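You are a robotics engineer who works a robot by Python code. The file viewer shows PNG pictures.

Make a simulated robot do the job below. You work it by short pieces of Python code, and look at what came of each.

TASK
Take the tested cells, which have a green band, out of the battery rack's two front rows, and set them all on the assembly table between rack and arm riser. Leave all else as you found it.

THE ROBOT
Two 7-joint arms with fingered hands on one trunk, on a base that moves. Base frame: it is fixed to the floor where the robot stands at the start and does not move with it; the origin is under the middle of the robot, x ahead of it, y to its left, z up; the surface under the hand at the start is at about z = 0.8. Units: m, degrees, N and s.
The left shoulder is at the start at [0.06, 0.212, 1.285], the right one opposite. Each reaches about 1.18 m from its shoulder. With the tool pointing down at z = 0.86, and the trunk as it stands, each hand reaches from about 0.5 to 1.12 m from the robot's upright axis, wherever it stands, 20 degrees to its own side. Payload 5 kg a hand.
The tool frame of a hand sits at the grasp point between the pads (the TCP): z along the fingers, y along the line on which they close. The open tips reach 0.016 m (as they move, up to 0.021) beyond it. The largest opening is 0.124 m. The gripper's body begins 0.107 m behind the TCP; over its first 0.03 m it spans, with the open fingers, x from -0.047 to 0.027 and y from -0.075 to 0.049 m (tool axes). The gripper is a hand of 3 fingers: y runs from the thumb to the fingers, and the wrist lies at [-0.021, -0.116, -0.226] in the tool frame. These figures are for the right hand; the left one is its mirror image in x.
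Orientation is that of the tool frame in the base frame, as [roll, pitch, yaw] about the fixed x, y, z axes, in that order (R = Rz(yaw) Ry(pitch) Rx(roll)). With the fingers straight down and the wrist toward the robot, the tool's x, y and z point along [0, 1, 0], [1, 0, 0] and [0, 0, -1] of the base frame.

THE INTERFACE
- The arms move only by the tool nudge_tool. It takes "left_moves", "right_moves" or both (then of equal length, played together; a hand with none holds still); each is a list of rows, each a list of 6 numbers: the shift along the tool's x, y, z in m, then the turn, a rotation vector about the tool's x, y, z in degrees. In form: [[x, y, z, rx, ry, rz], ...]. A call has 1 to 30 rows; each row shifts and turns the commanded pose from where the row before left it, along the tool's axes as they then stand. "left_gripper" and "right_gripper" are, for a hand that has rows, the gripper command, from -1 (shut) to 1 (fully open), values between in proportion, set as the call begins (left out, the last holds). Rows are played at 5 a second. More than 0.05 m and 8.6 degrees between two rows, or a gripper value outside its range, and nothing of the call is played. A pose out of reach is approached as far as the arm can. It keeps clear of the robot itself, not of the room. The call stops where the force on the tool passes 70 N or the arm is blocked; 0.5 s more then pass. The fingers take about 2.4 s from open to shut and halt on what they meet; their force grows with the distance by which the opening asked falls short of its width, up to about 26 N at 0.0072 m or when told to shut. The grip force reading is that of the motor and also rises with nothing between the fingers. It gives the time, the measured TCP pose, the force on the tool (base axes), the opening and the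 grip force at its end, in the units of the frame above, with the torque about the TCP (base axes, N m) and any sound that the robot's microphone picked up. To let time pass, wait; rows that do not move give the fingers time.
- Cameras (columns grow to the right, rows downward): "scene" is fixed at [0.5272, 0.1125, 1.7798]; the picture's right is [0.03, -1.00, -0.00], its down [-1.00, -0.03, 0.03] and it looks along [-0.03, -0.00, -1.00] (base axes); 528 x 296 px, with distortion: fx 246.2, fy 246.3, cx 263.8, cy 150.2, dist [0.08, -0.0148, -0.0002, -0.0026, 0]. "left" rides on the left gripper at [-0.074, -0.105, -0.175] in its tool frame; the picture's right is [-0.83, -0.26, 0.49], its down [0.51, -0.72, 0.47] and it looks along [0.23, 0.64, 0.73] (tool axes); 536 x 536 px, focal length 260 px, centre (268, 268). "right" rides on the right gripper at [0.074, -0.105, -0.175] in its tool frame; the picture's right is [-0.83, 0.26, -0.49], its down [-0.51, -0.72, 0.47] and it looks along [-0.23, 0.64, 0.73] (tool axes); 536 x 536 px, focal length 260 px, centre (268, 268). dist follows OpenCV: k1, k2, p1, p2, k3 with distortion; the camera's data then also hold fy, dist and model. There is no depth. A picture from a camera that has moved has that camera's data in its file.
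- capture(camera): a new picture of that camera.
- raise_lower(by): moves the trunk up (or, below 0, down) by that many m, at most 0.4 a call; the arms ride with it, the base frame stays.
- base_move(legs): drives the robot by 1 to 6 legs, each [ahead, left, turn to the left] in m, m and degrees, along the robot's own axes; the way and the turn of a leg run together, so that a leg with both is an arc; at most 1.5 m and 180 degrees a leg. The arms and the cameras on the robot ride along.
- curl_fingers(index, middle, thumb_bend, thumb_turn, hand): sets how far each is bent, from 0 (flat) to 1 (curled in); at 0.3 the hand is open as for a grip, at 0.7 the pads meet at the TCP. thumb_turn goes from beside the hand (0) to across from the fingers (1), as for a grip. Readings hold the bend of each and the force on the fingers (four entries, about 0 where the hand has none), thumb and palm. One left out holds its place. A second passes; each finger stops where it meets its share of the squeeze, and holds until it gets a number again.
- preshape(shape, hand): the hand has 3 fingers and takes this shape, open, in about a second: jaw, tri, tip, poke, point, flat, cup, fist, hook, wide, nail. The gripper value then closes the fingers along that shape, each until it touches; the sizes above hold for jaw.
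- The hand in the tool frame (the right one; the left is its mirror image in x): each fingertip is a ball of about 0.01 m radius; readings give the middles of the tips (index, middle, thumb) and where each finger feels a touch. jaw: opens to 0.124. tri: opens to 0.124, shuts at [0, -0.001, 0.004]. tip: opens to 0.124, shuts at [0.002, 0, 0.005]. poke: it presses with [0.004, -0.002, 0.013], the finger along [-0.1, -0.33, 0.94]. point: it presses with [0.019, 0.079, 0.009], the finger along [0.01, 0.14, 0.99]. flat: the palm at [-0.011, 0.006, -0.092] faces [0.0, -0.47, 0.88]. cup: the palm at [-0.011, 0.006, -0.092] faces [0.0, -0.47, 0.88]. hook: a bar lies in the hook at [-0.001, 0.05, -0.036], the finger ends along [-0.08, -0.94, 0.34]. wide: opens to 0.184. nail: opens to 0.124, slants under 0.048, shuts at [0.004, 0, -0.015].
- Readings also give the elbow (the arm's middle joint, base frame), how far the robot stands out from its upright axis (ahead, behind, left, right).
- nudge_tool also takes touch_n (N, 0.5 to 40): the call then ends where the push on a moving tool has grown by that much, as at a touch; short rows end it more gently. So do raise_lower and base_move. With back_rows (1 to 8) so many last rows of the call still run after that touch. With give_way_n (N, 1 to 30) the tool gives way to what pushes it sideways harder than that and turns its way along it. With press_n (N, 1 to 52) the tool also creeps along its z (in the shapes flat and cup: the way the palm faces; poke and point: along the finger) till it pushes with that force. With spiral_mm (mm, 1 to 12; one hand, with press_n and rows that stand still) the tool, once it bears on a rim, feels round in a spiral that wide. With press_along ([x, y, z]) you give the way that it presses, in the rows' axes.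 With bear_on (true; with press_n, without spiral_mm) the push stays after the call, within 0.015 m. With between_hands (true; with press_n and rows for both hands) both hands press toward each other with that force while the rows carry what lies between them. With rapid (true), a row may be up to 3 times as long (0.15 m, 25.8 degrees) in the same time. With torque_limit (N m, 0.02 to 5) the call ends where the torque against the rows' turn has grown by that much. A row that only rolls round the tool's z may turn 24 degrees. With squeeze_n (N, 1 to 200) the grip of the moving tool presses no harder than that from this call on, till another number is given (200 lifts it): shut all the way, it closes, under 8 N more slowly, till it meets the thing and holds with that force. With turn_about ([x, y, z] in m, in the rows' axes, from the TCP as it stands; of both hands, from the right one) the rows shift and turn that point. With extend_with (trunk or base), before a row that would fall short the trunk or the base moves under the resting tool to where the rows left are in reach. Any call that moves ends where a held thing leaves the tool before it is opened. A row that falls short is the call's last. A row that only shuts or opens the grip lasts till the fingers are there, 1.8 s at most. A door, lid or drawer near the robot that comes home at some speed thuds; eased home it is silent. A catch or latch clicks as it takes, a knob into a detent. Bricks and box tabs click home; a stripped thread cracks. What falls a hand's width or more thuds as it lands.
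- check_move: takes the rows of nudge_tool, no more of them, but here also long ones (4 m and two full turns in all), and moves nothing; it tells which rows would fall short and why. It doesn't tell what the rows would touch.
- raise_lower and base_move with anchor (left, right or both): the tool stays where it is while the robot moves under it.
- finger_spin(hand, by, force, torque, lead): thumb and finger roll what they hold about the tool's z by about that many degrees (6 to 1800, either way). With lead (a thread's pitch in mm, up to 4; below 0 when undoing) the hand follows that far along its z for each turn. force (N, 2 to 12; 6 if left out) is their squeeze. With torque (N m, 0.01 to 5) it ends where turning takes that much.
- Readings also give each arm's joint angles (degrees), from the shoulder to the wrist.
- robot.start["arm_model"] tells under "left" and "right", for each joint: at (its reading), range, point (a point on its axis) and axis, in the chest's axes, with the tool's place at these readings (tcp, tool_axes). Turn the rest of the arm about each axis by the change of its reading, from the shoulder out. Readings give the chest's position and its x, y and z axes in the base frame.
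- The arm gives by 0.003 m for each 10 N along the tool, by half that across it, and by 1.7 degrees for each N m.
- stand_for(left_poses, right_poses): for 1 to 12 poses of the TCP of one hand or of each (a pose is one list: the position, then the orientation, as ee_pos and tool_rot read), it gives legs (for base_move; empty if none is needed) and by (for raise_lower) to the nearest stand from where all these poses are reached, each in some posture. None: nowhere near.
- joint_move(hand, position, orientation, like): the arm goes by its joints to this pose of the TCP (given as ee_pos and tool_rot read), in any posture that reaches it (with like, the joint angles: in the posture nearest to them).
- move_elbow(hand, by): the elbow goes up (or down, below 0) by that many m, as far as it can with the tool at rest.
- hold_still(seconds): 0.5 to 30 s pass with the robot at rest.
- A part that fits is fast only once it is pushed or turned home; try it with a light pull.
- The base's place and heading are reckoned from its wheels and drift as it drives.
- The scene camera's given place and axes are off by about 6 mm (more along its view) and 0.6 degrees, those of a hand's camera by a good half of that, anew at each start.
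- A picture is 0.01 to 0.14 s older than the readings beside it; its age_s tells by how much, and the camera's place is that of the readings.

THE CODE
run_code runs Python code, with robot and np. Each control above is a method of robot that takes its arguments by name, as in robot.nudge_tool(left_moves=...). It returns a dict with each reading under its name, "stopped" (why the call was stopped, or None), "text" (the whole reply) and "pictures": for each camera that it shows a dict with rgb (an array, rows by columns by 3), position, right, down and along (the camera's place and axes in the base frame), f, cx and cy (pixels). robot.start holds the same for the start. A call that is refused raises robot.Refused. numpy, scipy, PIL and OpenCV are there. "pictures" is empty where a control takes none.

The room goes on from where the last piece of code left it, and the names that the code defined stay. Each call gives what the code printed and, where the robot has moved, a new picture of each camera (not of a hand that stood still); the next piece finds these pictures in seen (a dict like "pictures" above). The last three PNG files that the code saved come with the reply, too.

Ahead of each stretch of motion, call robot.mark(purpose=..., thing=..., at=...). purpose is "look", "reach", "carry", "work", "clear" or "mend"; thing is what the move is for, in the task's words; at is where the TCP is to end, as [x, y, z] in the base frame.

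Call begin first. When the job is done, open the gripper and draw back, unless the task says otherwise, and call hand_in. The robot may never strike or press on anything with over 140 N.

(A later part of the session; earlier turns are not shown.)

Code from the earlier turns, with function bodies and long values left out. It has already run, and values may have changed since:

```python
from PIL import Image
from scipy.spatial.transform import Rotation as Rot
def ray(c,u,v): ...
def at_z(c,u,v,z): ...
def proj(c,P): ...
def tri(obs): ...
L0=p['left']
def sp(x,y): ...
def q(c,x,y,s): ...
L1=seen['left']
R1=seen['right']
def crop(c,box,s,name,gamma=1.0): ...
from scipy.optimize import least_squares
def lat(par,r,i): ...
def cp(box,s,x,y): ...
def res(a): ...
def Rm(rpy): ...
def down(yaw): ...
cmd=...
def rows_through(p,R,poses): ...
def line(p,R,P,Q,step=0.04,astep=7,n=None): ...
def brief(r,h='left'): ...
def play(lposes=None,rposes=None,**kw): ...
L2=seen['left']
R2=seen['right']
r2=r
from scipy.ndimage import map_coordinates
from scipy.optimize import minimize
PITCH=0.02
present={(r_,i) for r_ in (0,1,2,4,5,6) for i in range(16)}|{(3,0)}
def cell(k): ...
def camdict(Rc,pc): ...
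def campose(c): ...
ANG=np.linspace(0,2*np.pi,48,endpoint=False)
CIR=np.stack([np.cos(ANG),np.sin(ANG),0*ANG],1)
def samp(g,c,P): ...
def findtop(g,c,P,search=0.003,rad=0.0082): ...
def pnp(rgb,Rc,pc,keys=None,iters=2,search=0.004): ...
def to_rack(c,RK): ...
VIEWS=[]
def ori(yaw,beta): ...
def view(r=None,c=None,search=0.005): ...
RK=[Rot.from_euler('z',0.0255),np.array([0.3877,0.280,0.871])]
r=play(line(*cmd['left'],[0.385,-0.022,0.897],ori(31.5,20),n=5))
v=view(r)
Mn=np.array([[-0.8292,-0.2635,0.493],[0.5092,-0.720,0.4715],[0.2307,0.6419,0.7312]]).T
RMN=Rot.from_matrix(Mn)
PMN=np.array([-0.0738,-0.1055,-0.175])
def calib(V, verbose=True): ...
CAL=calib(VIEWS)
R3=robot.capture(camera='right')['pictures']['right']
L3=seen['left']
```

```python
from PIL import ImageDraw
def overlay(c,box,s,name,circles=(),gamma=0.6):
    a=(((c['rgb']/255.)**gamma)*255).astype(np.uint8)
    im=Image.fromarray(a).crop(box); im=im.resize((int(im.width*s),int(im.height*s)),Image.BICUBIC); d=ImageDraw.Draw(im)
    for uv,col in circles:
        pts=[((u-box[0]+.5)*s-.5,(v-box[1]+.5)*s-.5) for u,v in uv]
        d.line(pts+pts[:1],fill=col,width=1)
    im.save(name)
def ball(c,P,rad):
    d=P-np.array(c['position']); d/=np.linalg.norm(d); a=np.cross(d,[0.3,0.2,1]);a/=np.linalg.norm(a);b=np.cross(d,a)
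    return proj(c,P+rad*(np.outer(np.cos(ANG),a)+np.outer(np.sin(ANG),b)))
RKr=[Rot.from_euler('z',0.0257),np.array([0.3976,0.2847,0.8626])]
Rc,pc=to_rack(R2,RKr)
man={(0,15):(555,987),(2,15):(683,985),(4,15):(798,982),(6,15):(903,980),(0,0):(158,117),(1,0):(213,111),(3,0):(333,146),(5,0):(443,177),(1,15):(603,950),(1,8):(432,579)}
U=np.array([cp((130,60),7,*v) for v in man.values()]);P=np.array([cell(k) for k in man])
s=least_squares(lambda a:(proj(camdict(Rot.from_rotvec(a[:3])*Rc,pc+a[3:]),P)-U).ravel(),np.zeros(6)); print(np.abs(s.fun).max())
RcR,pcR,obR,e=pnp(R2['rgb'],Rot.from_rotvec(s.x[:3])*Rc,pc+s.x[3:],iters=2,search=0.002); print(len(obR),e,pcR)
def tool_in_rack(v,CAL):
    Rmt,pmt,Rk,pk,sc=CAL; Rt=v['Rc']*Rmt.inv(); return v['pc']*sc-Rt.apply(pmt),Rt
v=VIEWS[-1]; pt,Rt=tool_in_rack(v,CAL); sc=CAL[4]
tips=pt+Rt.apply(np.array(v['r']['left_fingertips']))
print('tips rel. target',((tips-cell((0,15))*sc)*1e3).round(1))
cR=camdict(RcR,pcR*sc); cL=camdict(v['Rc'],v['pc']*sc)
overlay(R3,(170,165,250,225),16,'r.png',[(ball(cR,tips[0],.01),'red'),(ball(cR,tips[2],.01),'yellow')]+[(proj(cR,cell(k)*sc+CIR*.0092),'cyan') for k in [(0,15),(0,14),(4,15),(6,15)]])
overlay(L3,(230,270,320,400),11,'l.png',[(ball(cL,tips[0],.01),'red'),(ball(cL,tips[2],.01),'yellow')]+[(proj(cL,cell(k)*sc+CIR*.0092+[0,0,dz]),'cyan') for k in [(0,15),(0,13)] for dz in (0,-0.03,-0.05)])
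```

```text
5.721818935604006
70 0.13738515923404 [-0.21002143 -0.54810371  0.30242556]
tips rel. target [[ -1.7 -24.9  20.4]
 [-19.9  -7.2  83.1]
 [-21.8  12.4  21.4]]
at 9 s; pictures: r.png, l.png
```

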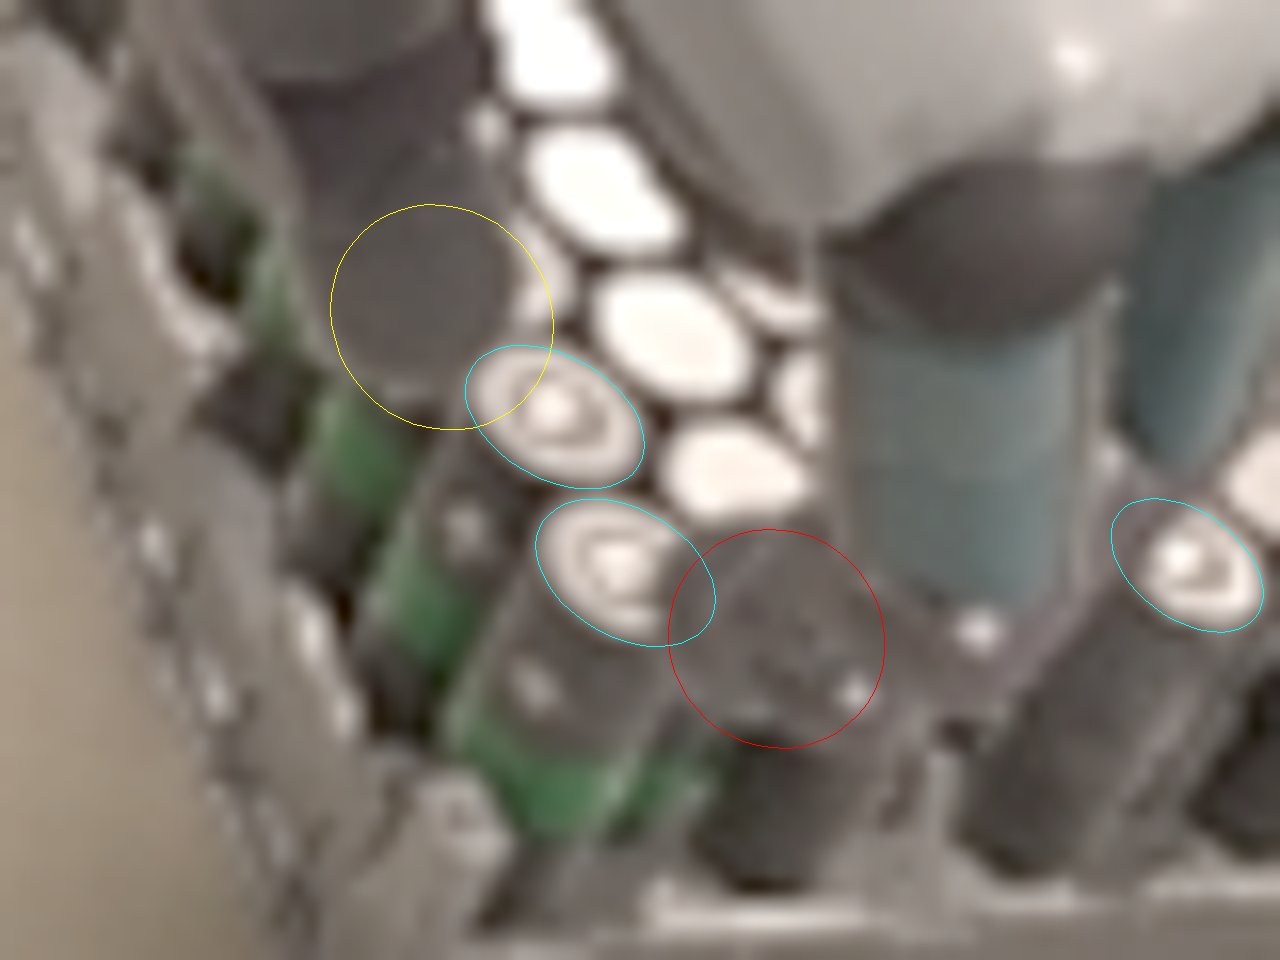

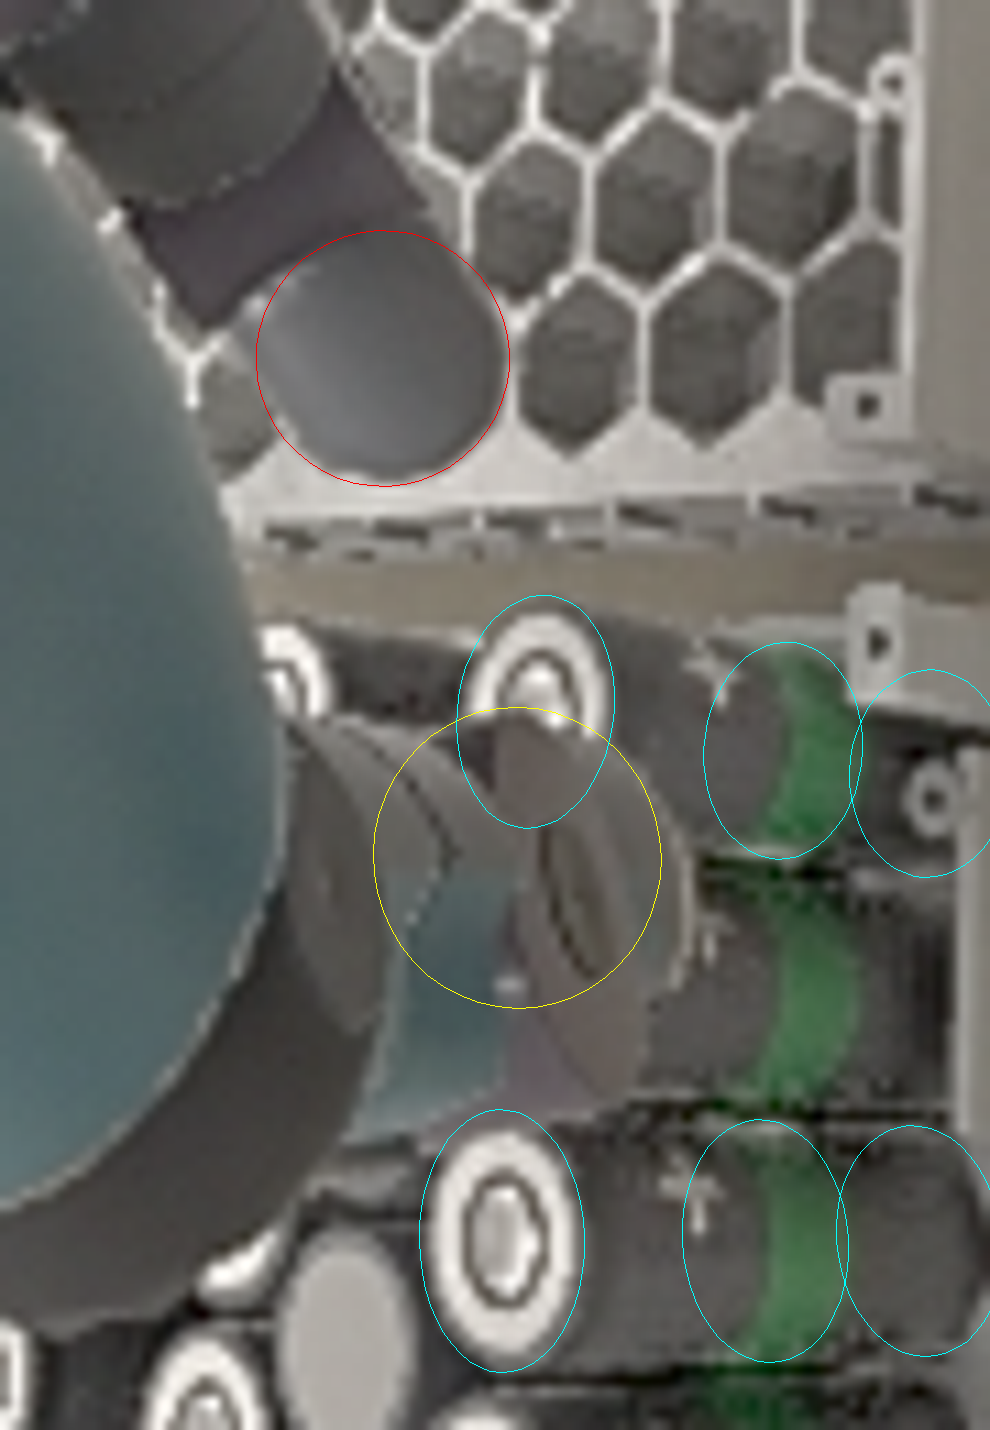

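```python
EXTRA=[(VIEWS[-1],(RcR,pcR),2,cp((170,165),16,421,303),0.5),(VIEWS[-1],(RcR,pcR),0,cp((170,165),16,762,625),0.8),(VIEWS[-1],(VIEWS[-1]['Rc'],VIEWS[-1]['pc']),0,cp((230,270),11,386,361),0.4)]
def calib(V,verbose=True):
    def parts(a): return RMN*Rot.from_rotvec(a[:3]),PMN+a[3:6],Rot.from_euler('z',a[9]),a[6:9],a[10]
    def tool(v,a):
        Rmt,pmt,Rk,pk,sc=parts(a)
        Rw=Rk*v['Rc']; pw=pk+Rk.apply(v['pc']*sc); Rt=Rw*Rmt.inv(); return pw-Rt.apply(pmt),Rt
    def f(a):
        o=[a[:3]/np.radians(0.4),a[3:6]/0.004,[(a[10]-1)/0.03]]
        for v in V:
            pt,Rt=tool(v,a); tp=v['tp']
            if v.get('r') is not None:
                tp=[(tp[0]+np.array(v['r']['left_ee_pos']))/2,Rot.concatenate([tp[1],Rm(v['r']['left_tool_rot'])]).mean()]
            o+=[(pt-tp[0])/0.0007,(Rt*tp[1].inv()).as_rotvec()/np.radians(0.2)]
        for v,(Rc_,pc_),fi,uv,sg in EXTRA:
            pt,Rt=tool_in_rack(v,parts(a))
            o.append((proj(camdict(Rc_,pc_*a[10]),pt+Rt.apply(v['r']['left_fingertips'][fi]))[0]-uv)/sg)
        return np.concatenate(o)
    s=least_squares(f,[0,0,0,0,0,0,.387,.28,.87,.026,1],x_scale=0.01)
    cov=np.linalg.inv(s.jac.T@s.jac)
    if verbose:
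        print('mount rot deg',np.degrees(s.x[:3]).round(2),'mount mm',(s.x[3:6]*1e3).round(1),'rack',s.x[6:].round(4));print('sd',np.sqrt(np.diag(cov)).round(4))
        print(s.fun[7:7+6*len(V)].reshape(-1,6).round(1),s.fun[7+6*len(V):].round(1))
    return parts(s.x)
CAL=calib(VIEWS); sc=CAL[4]
v=VIEWS[-1]; pt,Rt=tool_in_rack(v,CAL); print('tips rel. target',((pt+Rt.apply(np.array(v['r']['left_fingertips']))-cell((0,15))*sc)*1e3).round(1))
def rc(v): return camdict(v['Rc'],v['pc']*CAL[4])
a,b,ob,e=pnp(R1['rgb'],*to_rack(R1,RKr),iters=3); cR1=camdict(a,b*sc); print(len(ob),e)
cR=camdict(RcR,pcR*sc)
print('riser FR bottom',tri([(rc(VIEWS[0]),*cp((356,110),7,492,80)),(rc(VIEWS[1]),*cp((220,130),5.5,287,320)),(cR1,*cp((0,160),6,1075,222))]))
crop(L1,(290,40,450,240),6,'l.png',0.7); crop(R1,(70,60,240,260),6,'r.png',0.7)
```

```text
mount rot deg [-0.28  0.13 -0.15] mount mm [2.9 4.2 2.2] rack [0.3892 0.2814 0.8713 0.0303 0.9885]
sd [0.002  0.0018 0.0021 0.0005 0.0005 0.0007 0.0006 0.0005 0.0008 0.002
 0.0021]
[[ 0.2  0.1  0.7  0.3 -0.7  0.2]
 [-0.2 -0.5  0.2 -0.2  0.9  0.2]
 [ 0.3  0.6 -1.4  0.3  0.3 -0.5]
 [-0.3 -0.2  0.6 -0.3  0.   0.5]] [ 0.6 -0.  -0.1 -0.   0.   0.1]
tips rel. target [[ -3.7 -24.2  21.7]
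 [-21.9  -6.5  84.5]
 [-23.8  13.1  22.7]]
60 0.18017479924013935
riser FR bottom (array([ 0.29217708, -0.19171342, -0.06657847]), [array([-0.2,  0.1]), array([-0.1, -0.3]), array([-0.1,  0.3])])
at 9 s; pictures: l.png, r.png
```

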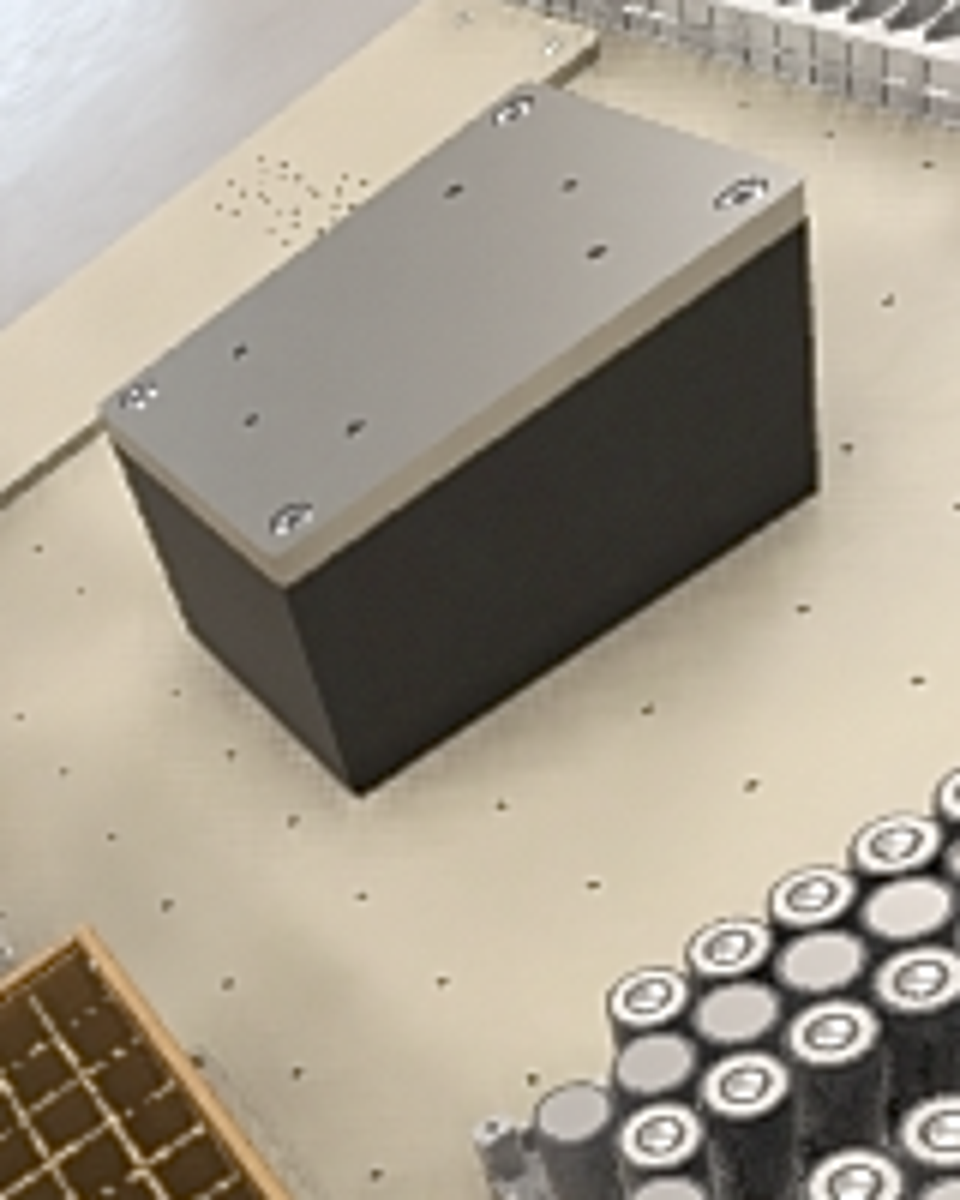

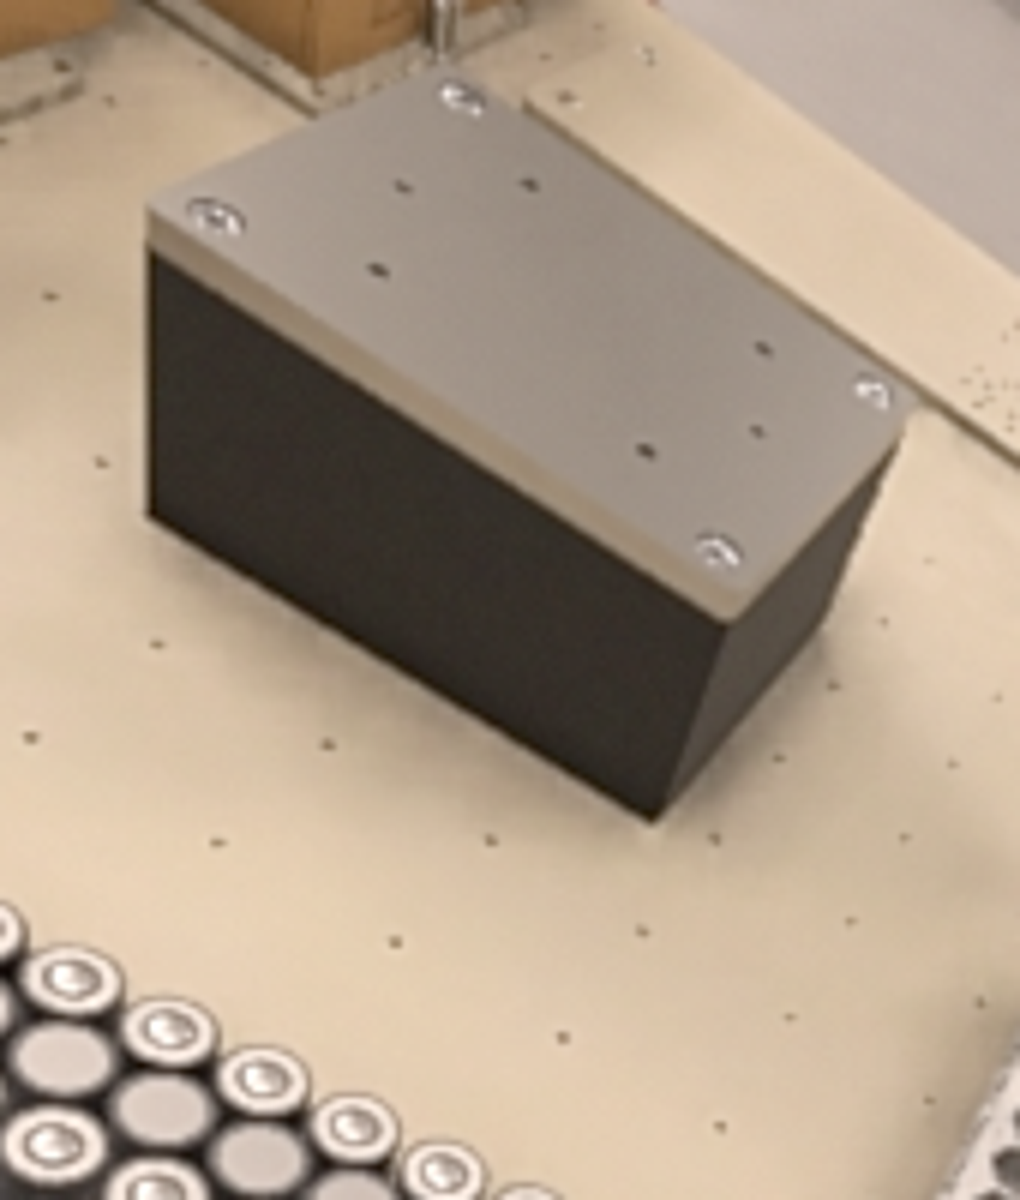

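```python
cL1=rc(VIEWS[0])
def t2(l,r_): 
    P,e=tri([(cL1,*cp((290,40),6,*l)),(cR1,*cp((70,60),6,*r_))]); return (P*1e3).round(1),e
print('FL bottom',t2((360,796),(149,516)))
print('FR bottom',t2((819,492),(653,824)))
print('FL top',t2((280,562),(147,207)))
print('FR top',t2((803,183),(733,600)))
for l in [(502,805),(647,709),(803,608),(593,884),(751,785),(918,680),(442,981),(362,896)]:
    P=at_z(cL1,*cp((290,40),6,*l),-0.067); uv=proj(cR1,P)[0]; print((P*1e3).round(1),((uv-[70,60]+.5)*6-.5).round())
print(t2((647,709),(328,744)),t2((502,805),(157,644)),t2((803,608),(491,840)),t2((751,785),(218,842)),t2((918,680),(395,942)))
```

```text
FL bottom (array([293.3, -29.8, -66.6]), [array([0., 0.]), array([ 0., -0.])])
FR bottom (array([ 291.3, -191.6,  -66.7]), [array([-0.2, -0.2]), array([-0.1,  0.2])])
FL top (array([291. , -29.5,  28.5]), [array([-0.1, -0.2]), array([-0.1,  0.3])])
FR top (array([ 290. , -191.3,   27.9]), [array([0.2, 0.4]), array([ 0.2, -0.4])])
[251.9 -57.8 -67. ] [152. 641.]
[ 251.9 -107.5  -67. ] [324. 741.]
[ 251.  -158.1  -67. ] [488. 839.]
[202.2 -57.8 -67. ] [ 27. 733.]
[ 201.4 -107.2  -67. ] [213. 839.]
[ 200.7 -157.   -67. ] [389. 940.]
[202.2  -7.8 -67. ] [-174.  620.]
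[252.6  -8.1 -67. ] [-28. 533.]
(array([ 253.1, -108.2,  -68.3]), [array([0. , 0.1]), array([ 0. , -0.1])]) (array([253.2, -58.4, -68.5]), [array([0. , 0.1]), array([ 0. , -0.1])]) (array([ 252. , -158.7,  -67.8]), [array([-0. , -0.1]), array([-0. ,  0.1])]) (array([ 202.6, -108. ,  -68.5]), [array([0. , 0.1]), array([ 0. , -0.1])]) (array([ 202.1, -158. ,  -68.5]), [array([-0., -0.]), array([-0.,  0.])])
at 9 s; pictures: none, as the robot has not moved
```

```python
def u2(a): return np.array([np.cos(np.radians(a)),np.sin(np.radians(a)),0])
def C(k): return cell(k)*CAL[4]
TIPMID=np.array([-0.001,-0.0004,0.004])
def grasp_pose(P,psi,c,z,beta=20):
    """tool pose in the rack frame: tips' middle c to the free side of P, at height z"""
    R=ori(psi+90+1.9,beta); m=np.array([P[0],P[1],z])+c*u2(psi-90)
    return m-R.apply(TIPMID),R
OFF=np.zeros(3)   # commanded minus true, base frame, learned from the pictures
def to_base(pr): return CAL[3]+CAL[2].apply(pr[0])+OFF, CAL[2]*pr[1]
def cam_guess():
    Rmt,pmt,Rk,pk,sc=CAL; p_,R_=cmd['left']; p_=p_-OFF
    return Rk.inv()*R_*Rmt, Rk.inv().apply(p_+R_.apply(pmt)-pk)/sc
def look(r,keys=None,search=0.003,quiet=False):
    rr=robot.capture(camera='left'); c=rr['pictures']['left']
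    Rc,pc,ob,e=pnp(c['rgb'],*cam_guess(),keys=keys,iters=2,search=search)
    v=dict(ob=ob,tp=[cmd['left'][0].copy(),cmd['left'][1]],Rc=Rc,pc=pc,c=c,r=r)
    pt,Rt=tool_in_rack(v,CAL); v['pt'],v['Rt']=pt,Rt
    v['tips']=pt+Rt.apply(np.array(r['left_fingertips']))
    v['off']=cmd['left'][0]-(CAL[3]+CAL[2].apply(pt))
    if not quiet: print(' view n',len(ob),'err',round(e,2),'cmd-true mm',(v['off']*1e3).round(1),'rot',((CAL[2]*Rt)*cmd['left'][1].inv()).as_rotvec(degrees=True).round(2))
    return v
def rel(v,k):
    d=v['tips'][[0,2]]-C(k)
    return [f"{n}: r {np.hypot(*x[:2])*1e3:.1f} ang {np.degrees(np.arctan2(x[1],x[0]))%360:.0f} z {x[2]*1e3:.1f}" for n,x in zip(('index','thumb'),d)]
k=(0,15)
robot.mark(purpose="reach",thing="tested cell at the right end of the front row",at=to_base(grasp_pose(C(k),322,0.0032,-0.008))[0].round(4).tolist())
r=play(line(*cmd['left'],*to_base(grasp_pose(C(k),322,0.0032,0.014)),astep=6)); brief(r)
v=look(r); VIEWS.append(v); print(rel(v,k))
```

```text
t 10.5 stop None pos [0.3958, -0.0181, 0.8886] [-179.9, -20.1, 55.2] F [0.8, 0.1, 0.2] w 0.024 gf 0.0 ff [0.1, 0.1, 0.0, 0.0, 0.1, 0.0] tips [[-0.0017, 0.0208, 0.0042], [0.0132, -0.0035, -0.0572], [-0.0003, -0.0215, 0.0036]]
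 view n 44 err 0.16 cmd-true mm [-0.2 -0.7  0.6] rot [ 0.01  0.16 -0.24]
['index: r 21.1 ang 315 z 12.9', 'thumb: r 21.5 ang 149 z 14.1']
at 11 s; pictures: scene, left
```

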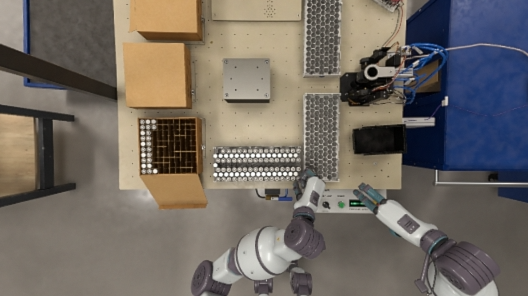

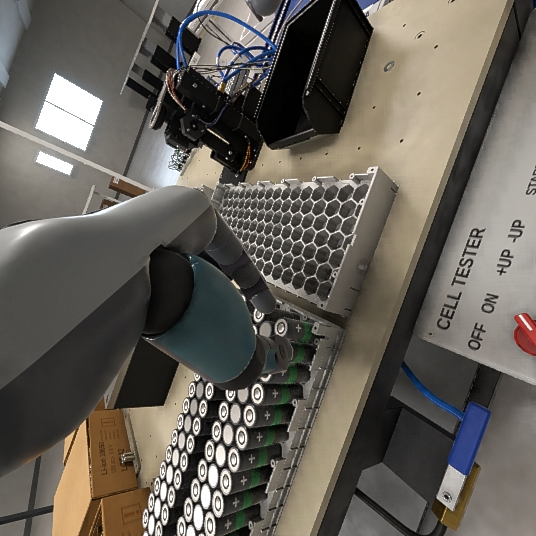

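```python
OFF=v['off'].copy()
r=play(line(*cmd['left'],*to_base(grasp_pose(C(k),322,0.0032,-0.008)),step=0.006),touch_n=3); brief(r)
v=look(r); print(rel(v,k))
def both(v,name='g',half=45,s=11):
    cL=rc(v); uv=proj(cL,v['tips'][[0,2]].mean(0))[0].round().astype(int)
    overlay(v['c'],(uv[0]-40,uv[1]-50,uv[0]+70,uv[1]+60),10,'l.png',[])
    Rr=robot.capture(camera='right')['pictures']['right']; uv=proj(cR,v['tips'][[0,2]].mean(0))[0].round().astype(int)
    overlay(Rr,(uv[0]-half,uv[1]-half,uv[0]+half,uv[1]+half),s,'r.png',[])
    return Rr
both(v)
```

```text
t 11.8 stop None pos [0.395, -0.0192, 0.8669] [-180.0, -20.0, 55.3] F [0.0, -0.2, -0.5] w 0.024 gf 0.0 ff [0.0, 0.0, 0.0, 0.1, 0.1, 0.0] tips [[-0.0017, 0.0208, 0.0042], [0.0132, -0.0035, -0.0572], [-0.0003, -0.0215, 0.0036]]
 view n 43 err 0.22 cmd-true mm [ 0.2 -0.8  0.5] rot [-0.02  0.15 -0.17]
['index: r 21.0 ang 313 z -8.4', 'thumb: r 21.8 ang 151 z -7.3']
at 12 s; pictures: scene, left, l.png, r.png
```

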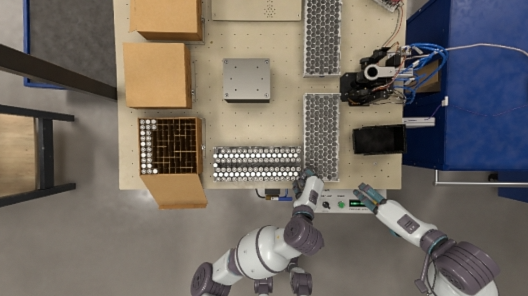

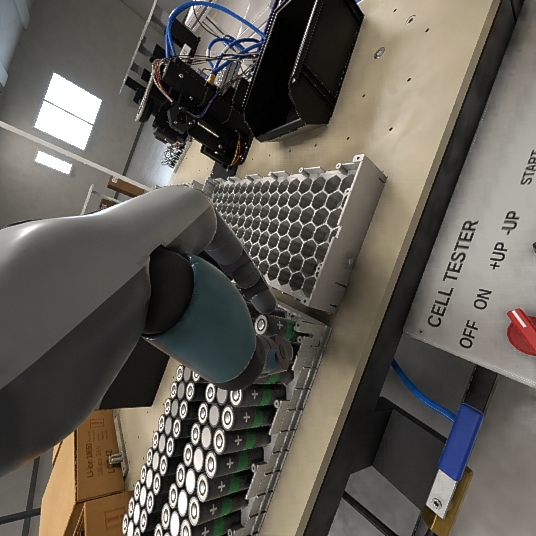

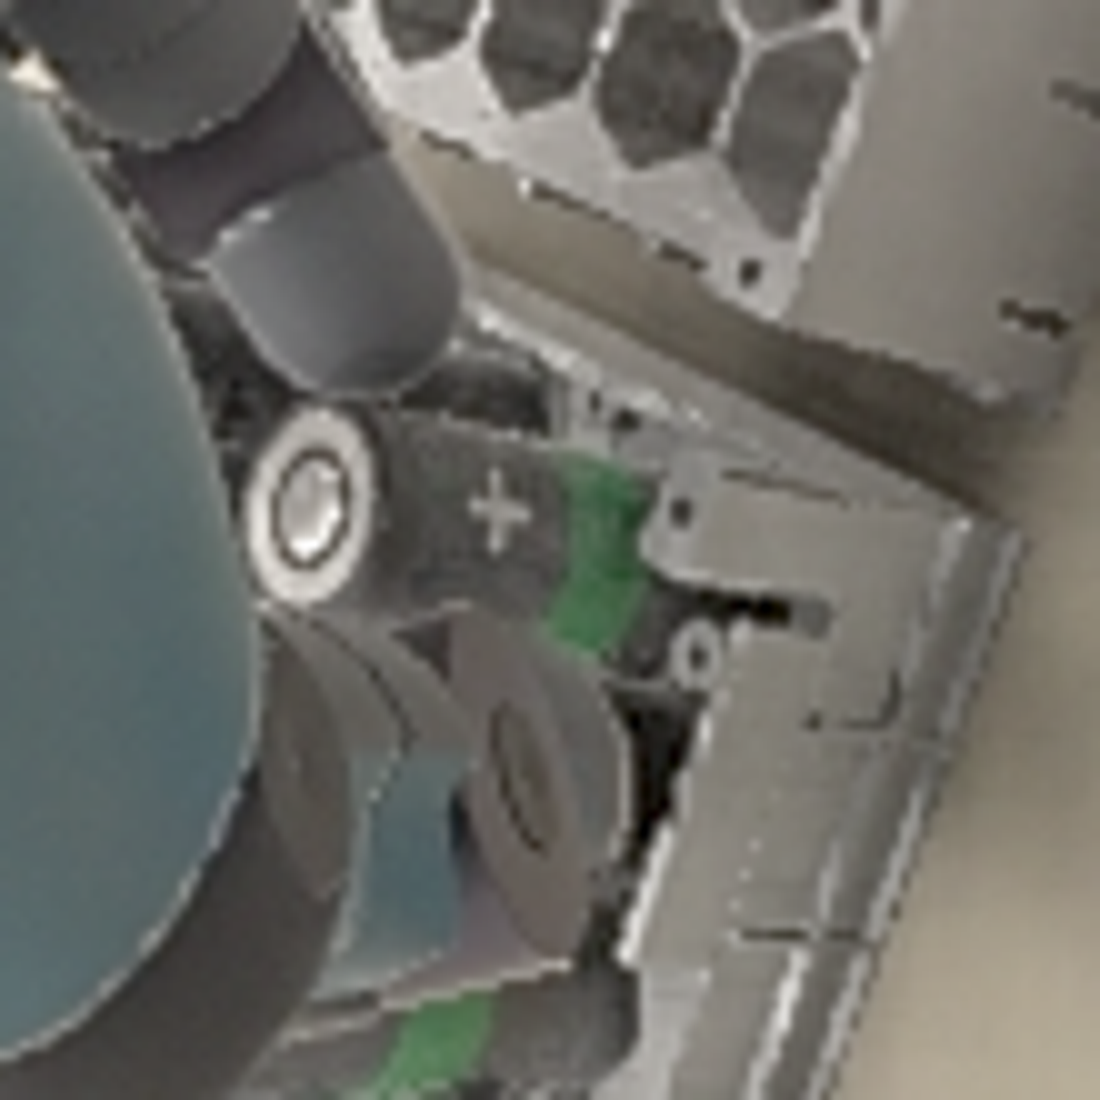

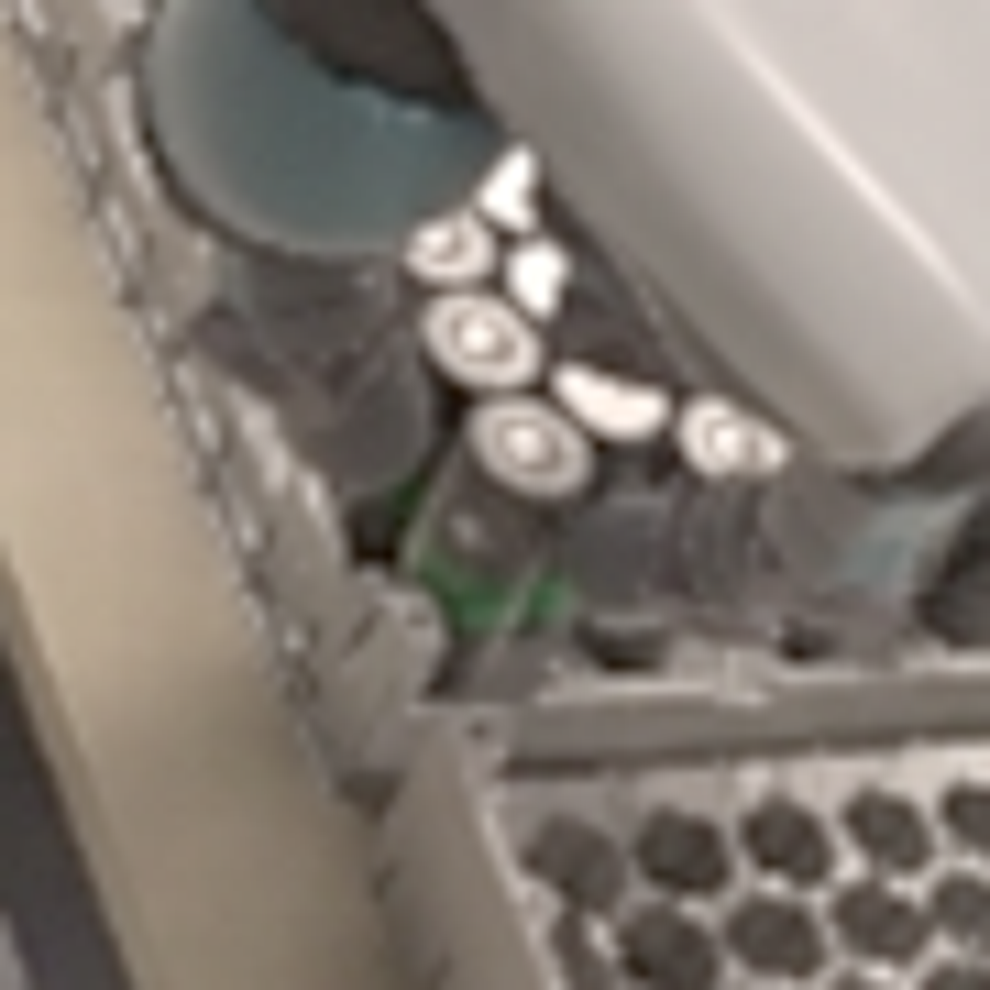

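```python
def hold(n=1): return [(cmd['left'][0].copy(),cmd['left'][1])]*n
r=play(hold(1),left_gripper=-1,squeeze_n=8); brief(r); print(r['text'])
v=look(r); print(rel(v,k)); both(v);
```

```text
t 13.2 stop None pos [0.3948, -0.0195, 0.8669] [-180.0, -20.0, 55.3] F [-0.5, -1.5, -0.3] w 0.0149 gf 7.6 ff [4.7, 0.1, 0.0, 0.0, 4.4, 0.0] tips [[-0.0028, 0.0156, 0.0051], [0.0142, -0.0042, -0.0629], [-0.0005, -0.0134, 0.0024]]
    left_mean force [0.1, -0.11, -0.03]
    left_touch [[0.0001, 0.0093, 0.005], None, [0.0025, -0.0058, 0.0053]]
    right_mean force [0.19, -0.18, -0.16]
time: 13.2
left_ee_pos: [0.3948, -0.0195, 0.8669]
left_tool_rot: [-180.0, -20.0, 55.3]
left_ft_force: [-0.5, -1.5, -0.3]
left_mean force: [0.1, -0.11, -0.03]
left_ft_torque: [0.0, -0.03, 0.02]
left_width: 0.0149
left_grasp_force: 7.6
left_shape: tip
left_bend: [0.65, 0.96, 0.66, 1.0]
left_finger forces: [4.7, 0.1, 0.0, 0.0, 4.4, 0.0]
left_fingertips: [[-0.0028, 0.0156, 0.0051], [0.0142, -0.0042, -0.0629], [-0.0005, -0.0134, 0.0024]]
left_touch: [[0.0001, 0.0093, 0.005], -, [0.0025, -0.0058, 0.0053]]
left_joint angles: [49.4, 12.5, -40.0, 112.9, 5.0, -89.5, 2.8]
left_elbow: [0.0096, 0.2934, 0.8738]
right_ee_pos: [0.329, -0.2414, 0.9902]
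right_tool_rot: [180.0, 0.1, 134.9]
right_ft_force: [-0.1, 0.0, -0.3]
right_mean force: [0.19, -0.18, -0.16]
right_ft_torque: [-0.04, -0.01, 0.02]
right_width: 0.1235
right_grasp_force: 0.0
right_shape: jaw
right_bend: [0.3, 0.3, 0.3, 0.97]
right_finger forces: [0.0, 0.0, 0.0, 0.0, 0.0, 0.0]
right_fingertips: [[0.0091, 0.0711, 0.0035], [-0.0162, 0.0722, 0.005], [-0.0001, -0.0719, 0.0023]]
right_joint angles: [44.8, 38.0, -6.7, 122.6, 60.8, -94.0, -9.5]
right_elbow: [-0.048, -0.5009, 0.9464]
left joints allow a turn about the tool's z of: [180.0, -100.0]
trunk travel left (down, up): [-0.475, 0.088]
robot x, y, heading: [-0.2853, 0.0047, -0.2]
stands out: [0.726, 0.26, 0.376, 0.596]
chest position: [-0.2404, 0.0022, 1.2938]
chest axes: [[0.9208, -0.0005, -0.39], [0.0006, 1.0, 0.0001], [0.39, -0.0003, 0.9208]]
 view n 45 err 0.2 cmd-true mm [ 0.5 -0.4  0.6] rot [ 0.01  0.22 -0.17]
['index: r 16.3 ang 305 z -9.6', 'thumb: r 14.1 ang 160 z -6.2']
at 13 s; pictures: scene, left, l.png, r.png
```

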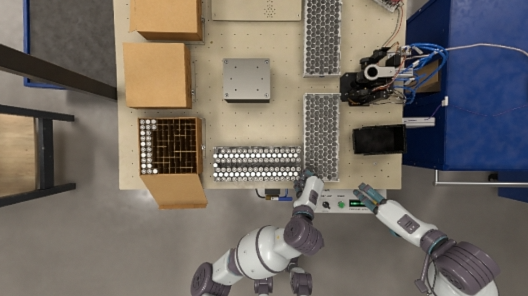

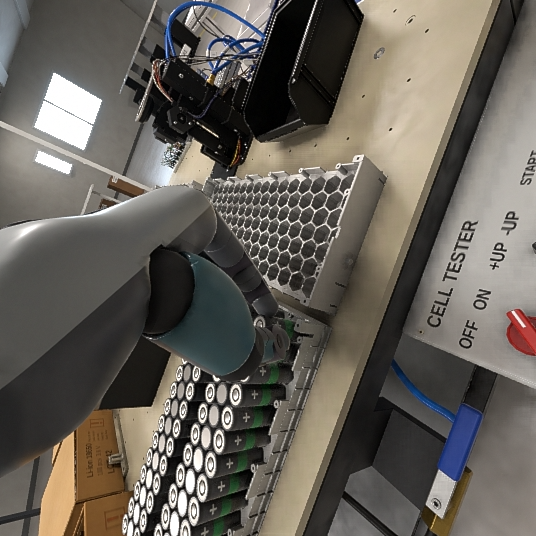

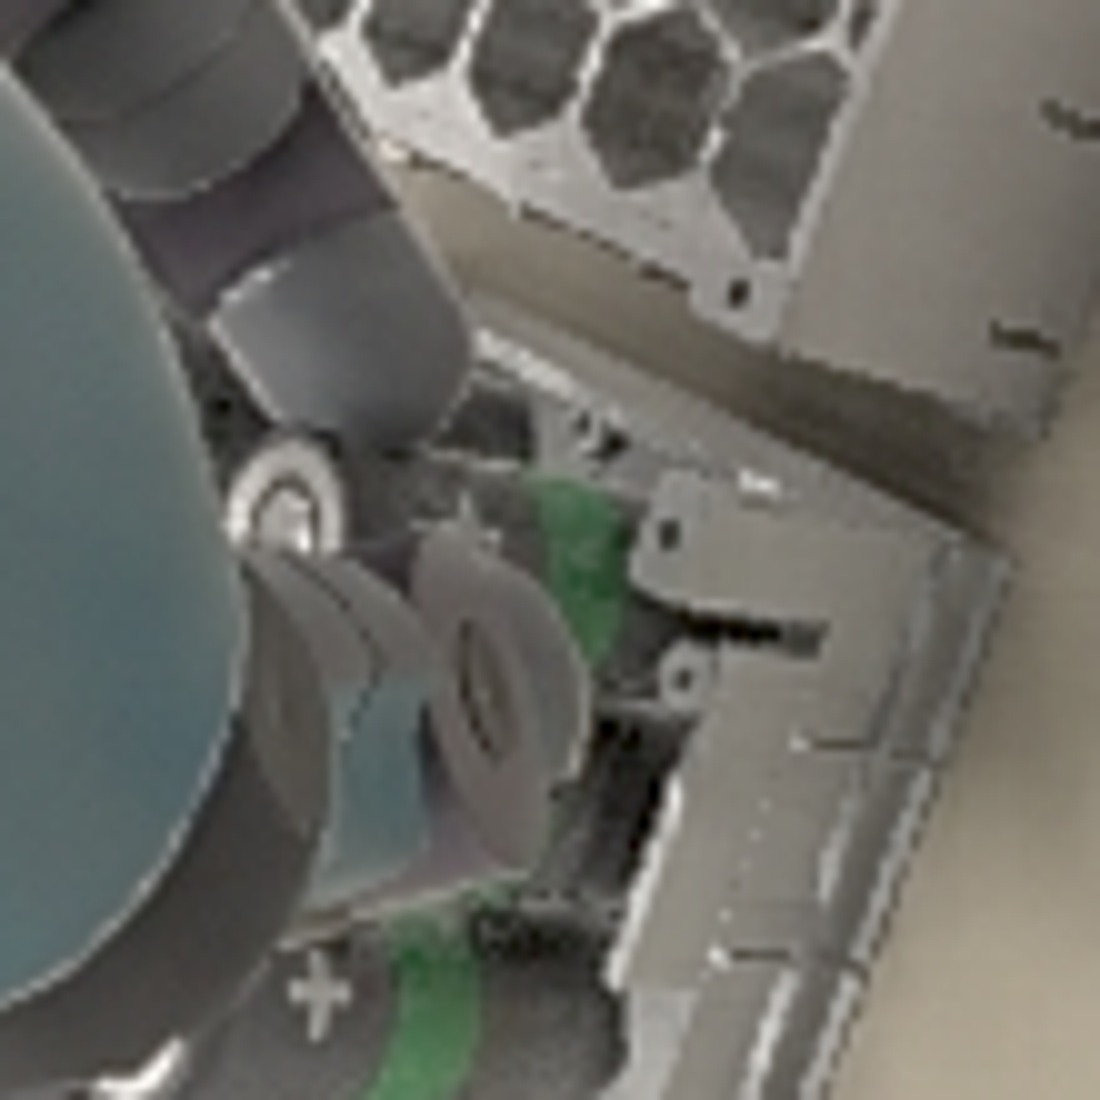

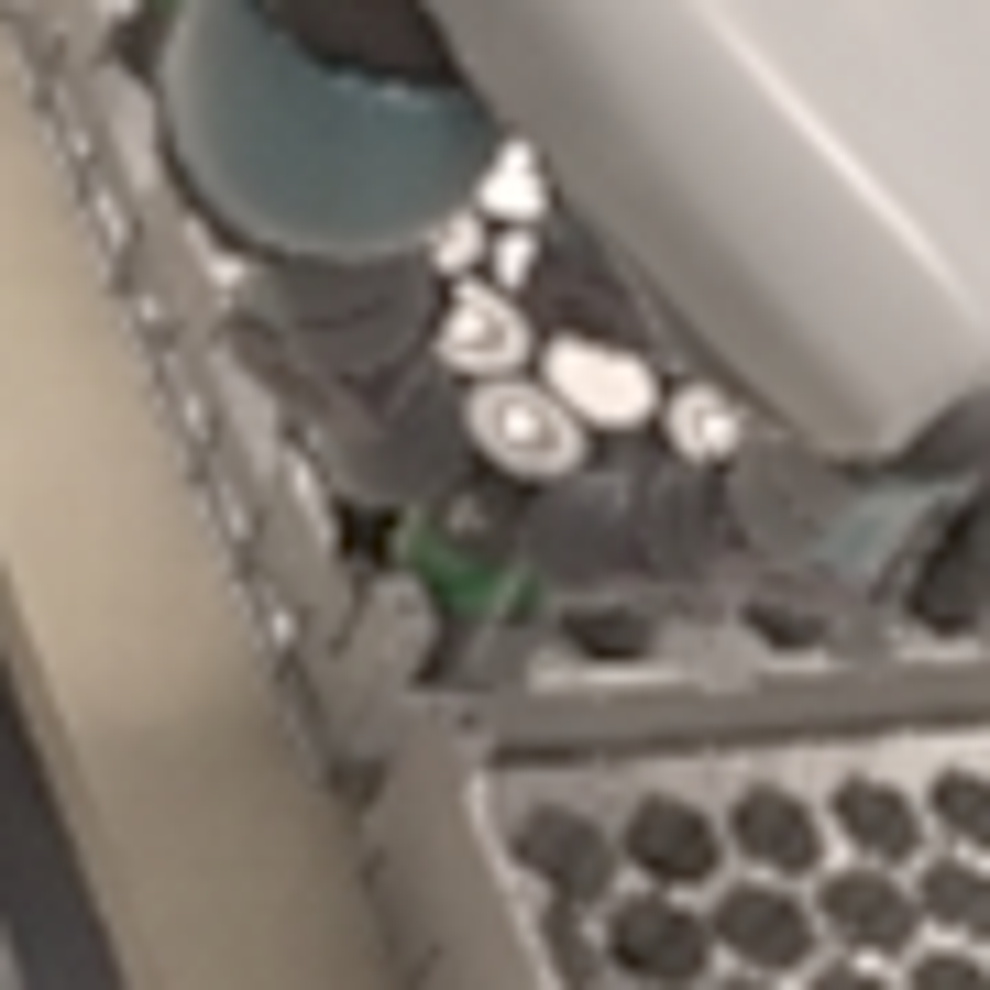

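```python
SLOTS=[]
for j,x in enumerate([0.262,0.240,0.218,0.196,0.174,0.152]):
    ys=[-0.042-0.0275*i for i in range(6)] if j%2==0 else [-0.05575-0.0275*i for i in range(5)]
    SLOTS+=[np.array([x,y,0]) for y in ys]
ZT=-0.003   # top of a cell that stands on the table, rack frame
robot.mark(purpose="carry",thing="tested cell",at=to_base(grasp_pose(SLOTS[0],322,0.0032,-0.008+ZT))[0].round(4).tolist())
p0,R0_=cmd['left']
r=play([(p0+[0,0,z],R0_) for z in (0.004,0.010,0.018,0.028,0.042,0.058,0.074,0.085)]); brief(r)
present.discard((0,15))
v=look(r); both(v);
```

```text
t 14.7 stop stopped in row 5 (left hand): the held thing left the tool; the commanded pose is now the measured one pos [0.3956, -0.018, 0.8891] [-180.0, -20.0, 55.3] F [0.6, -0.3, 0.1] w 0.004 gf 0.0 ff [0.0, 0.0, 0.0, 0.1, 0.0, 0.0] tips [[-0.0035, 0.0132, 0.0045], [0.013, -0.0039, -0.0576], [0.0004, -0.0096, 0.0035]]
 view n 48 err 0.19 cmd-true mm [-0.6 -1.3 -0. ] rot [-0.01  0.11  0.2 ]
at 15 s; pictures: scene, left, l.png, r.png
```

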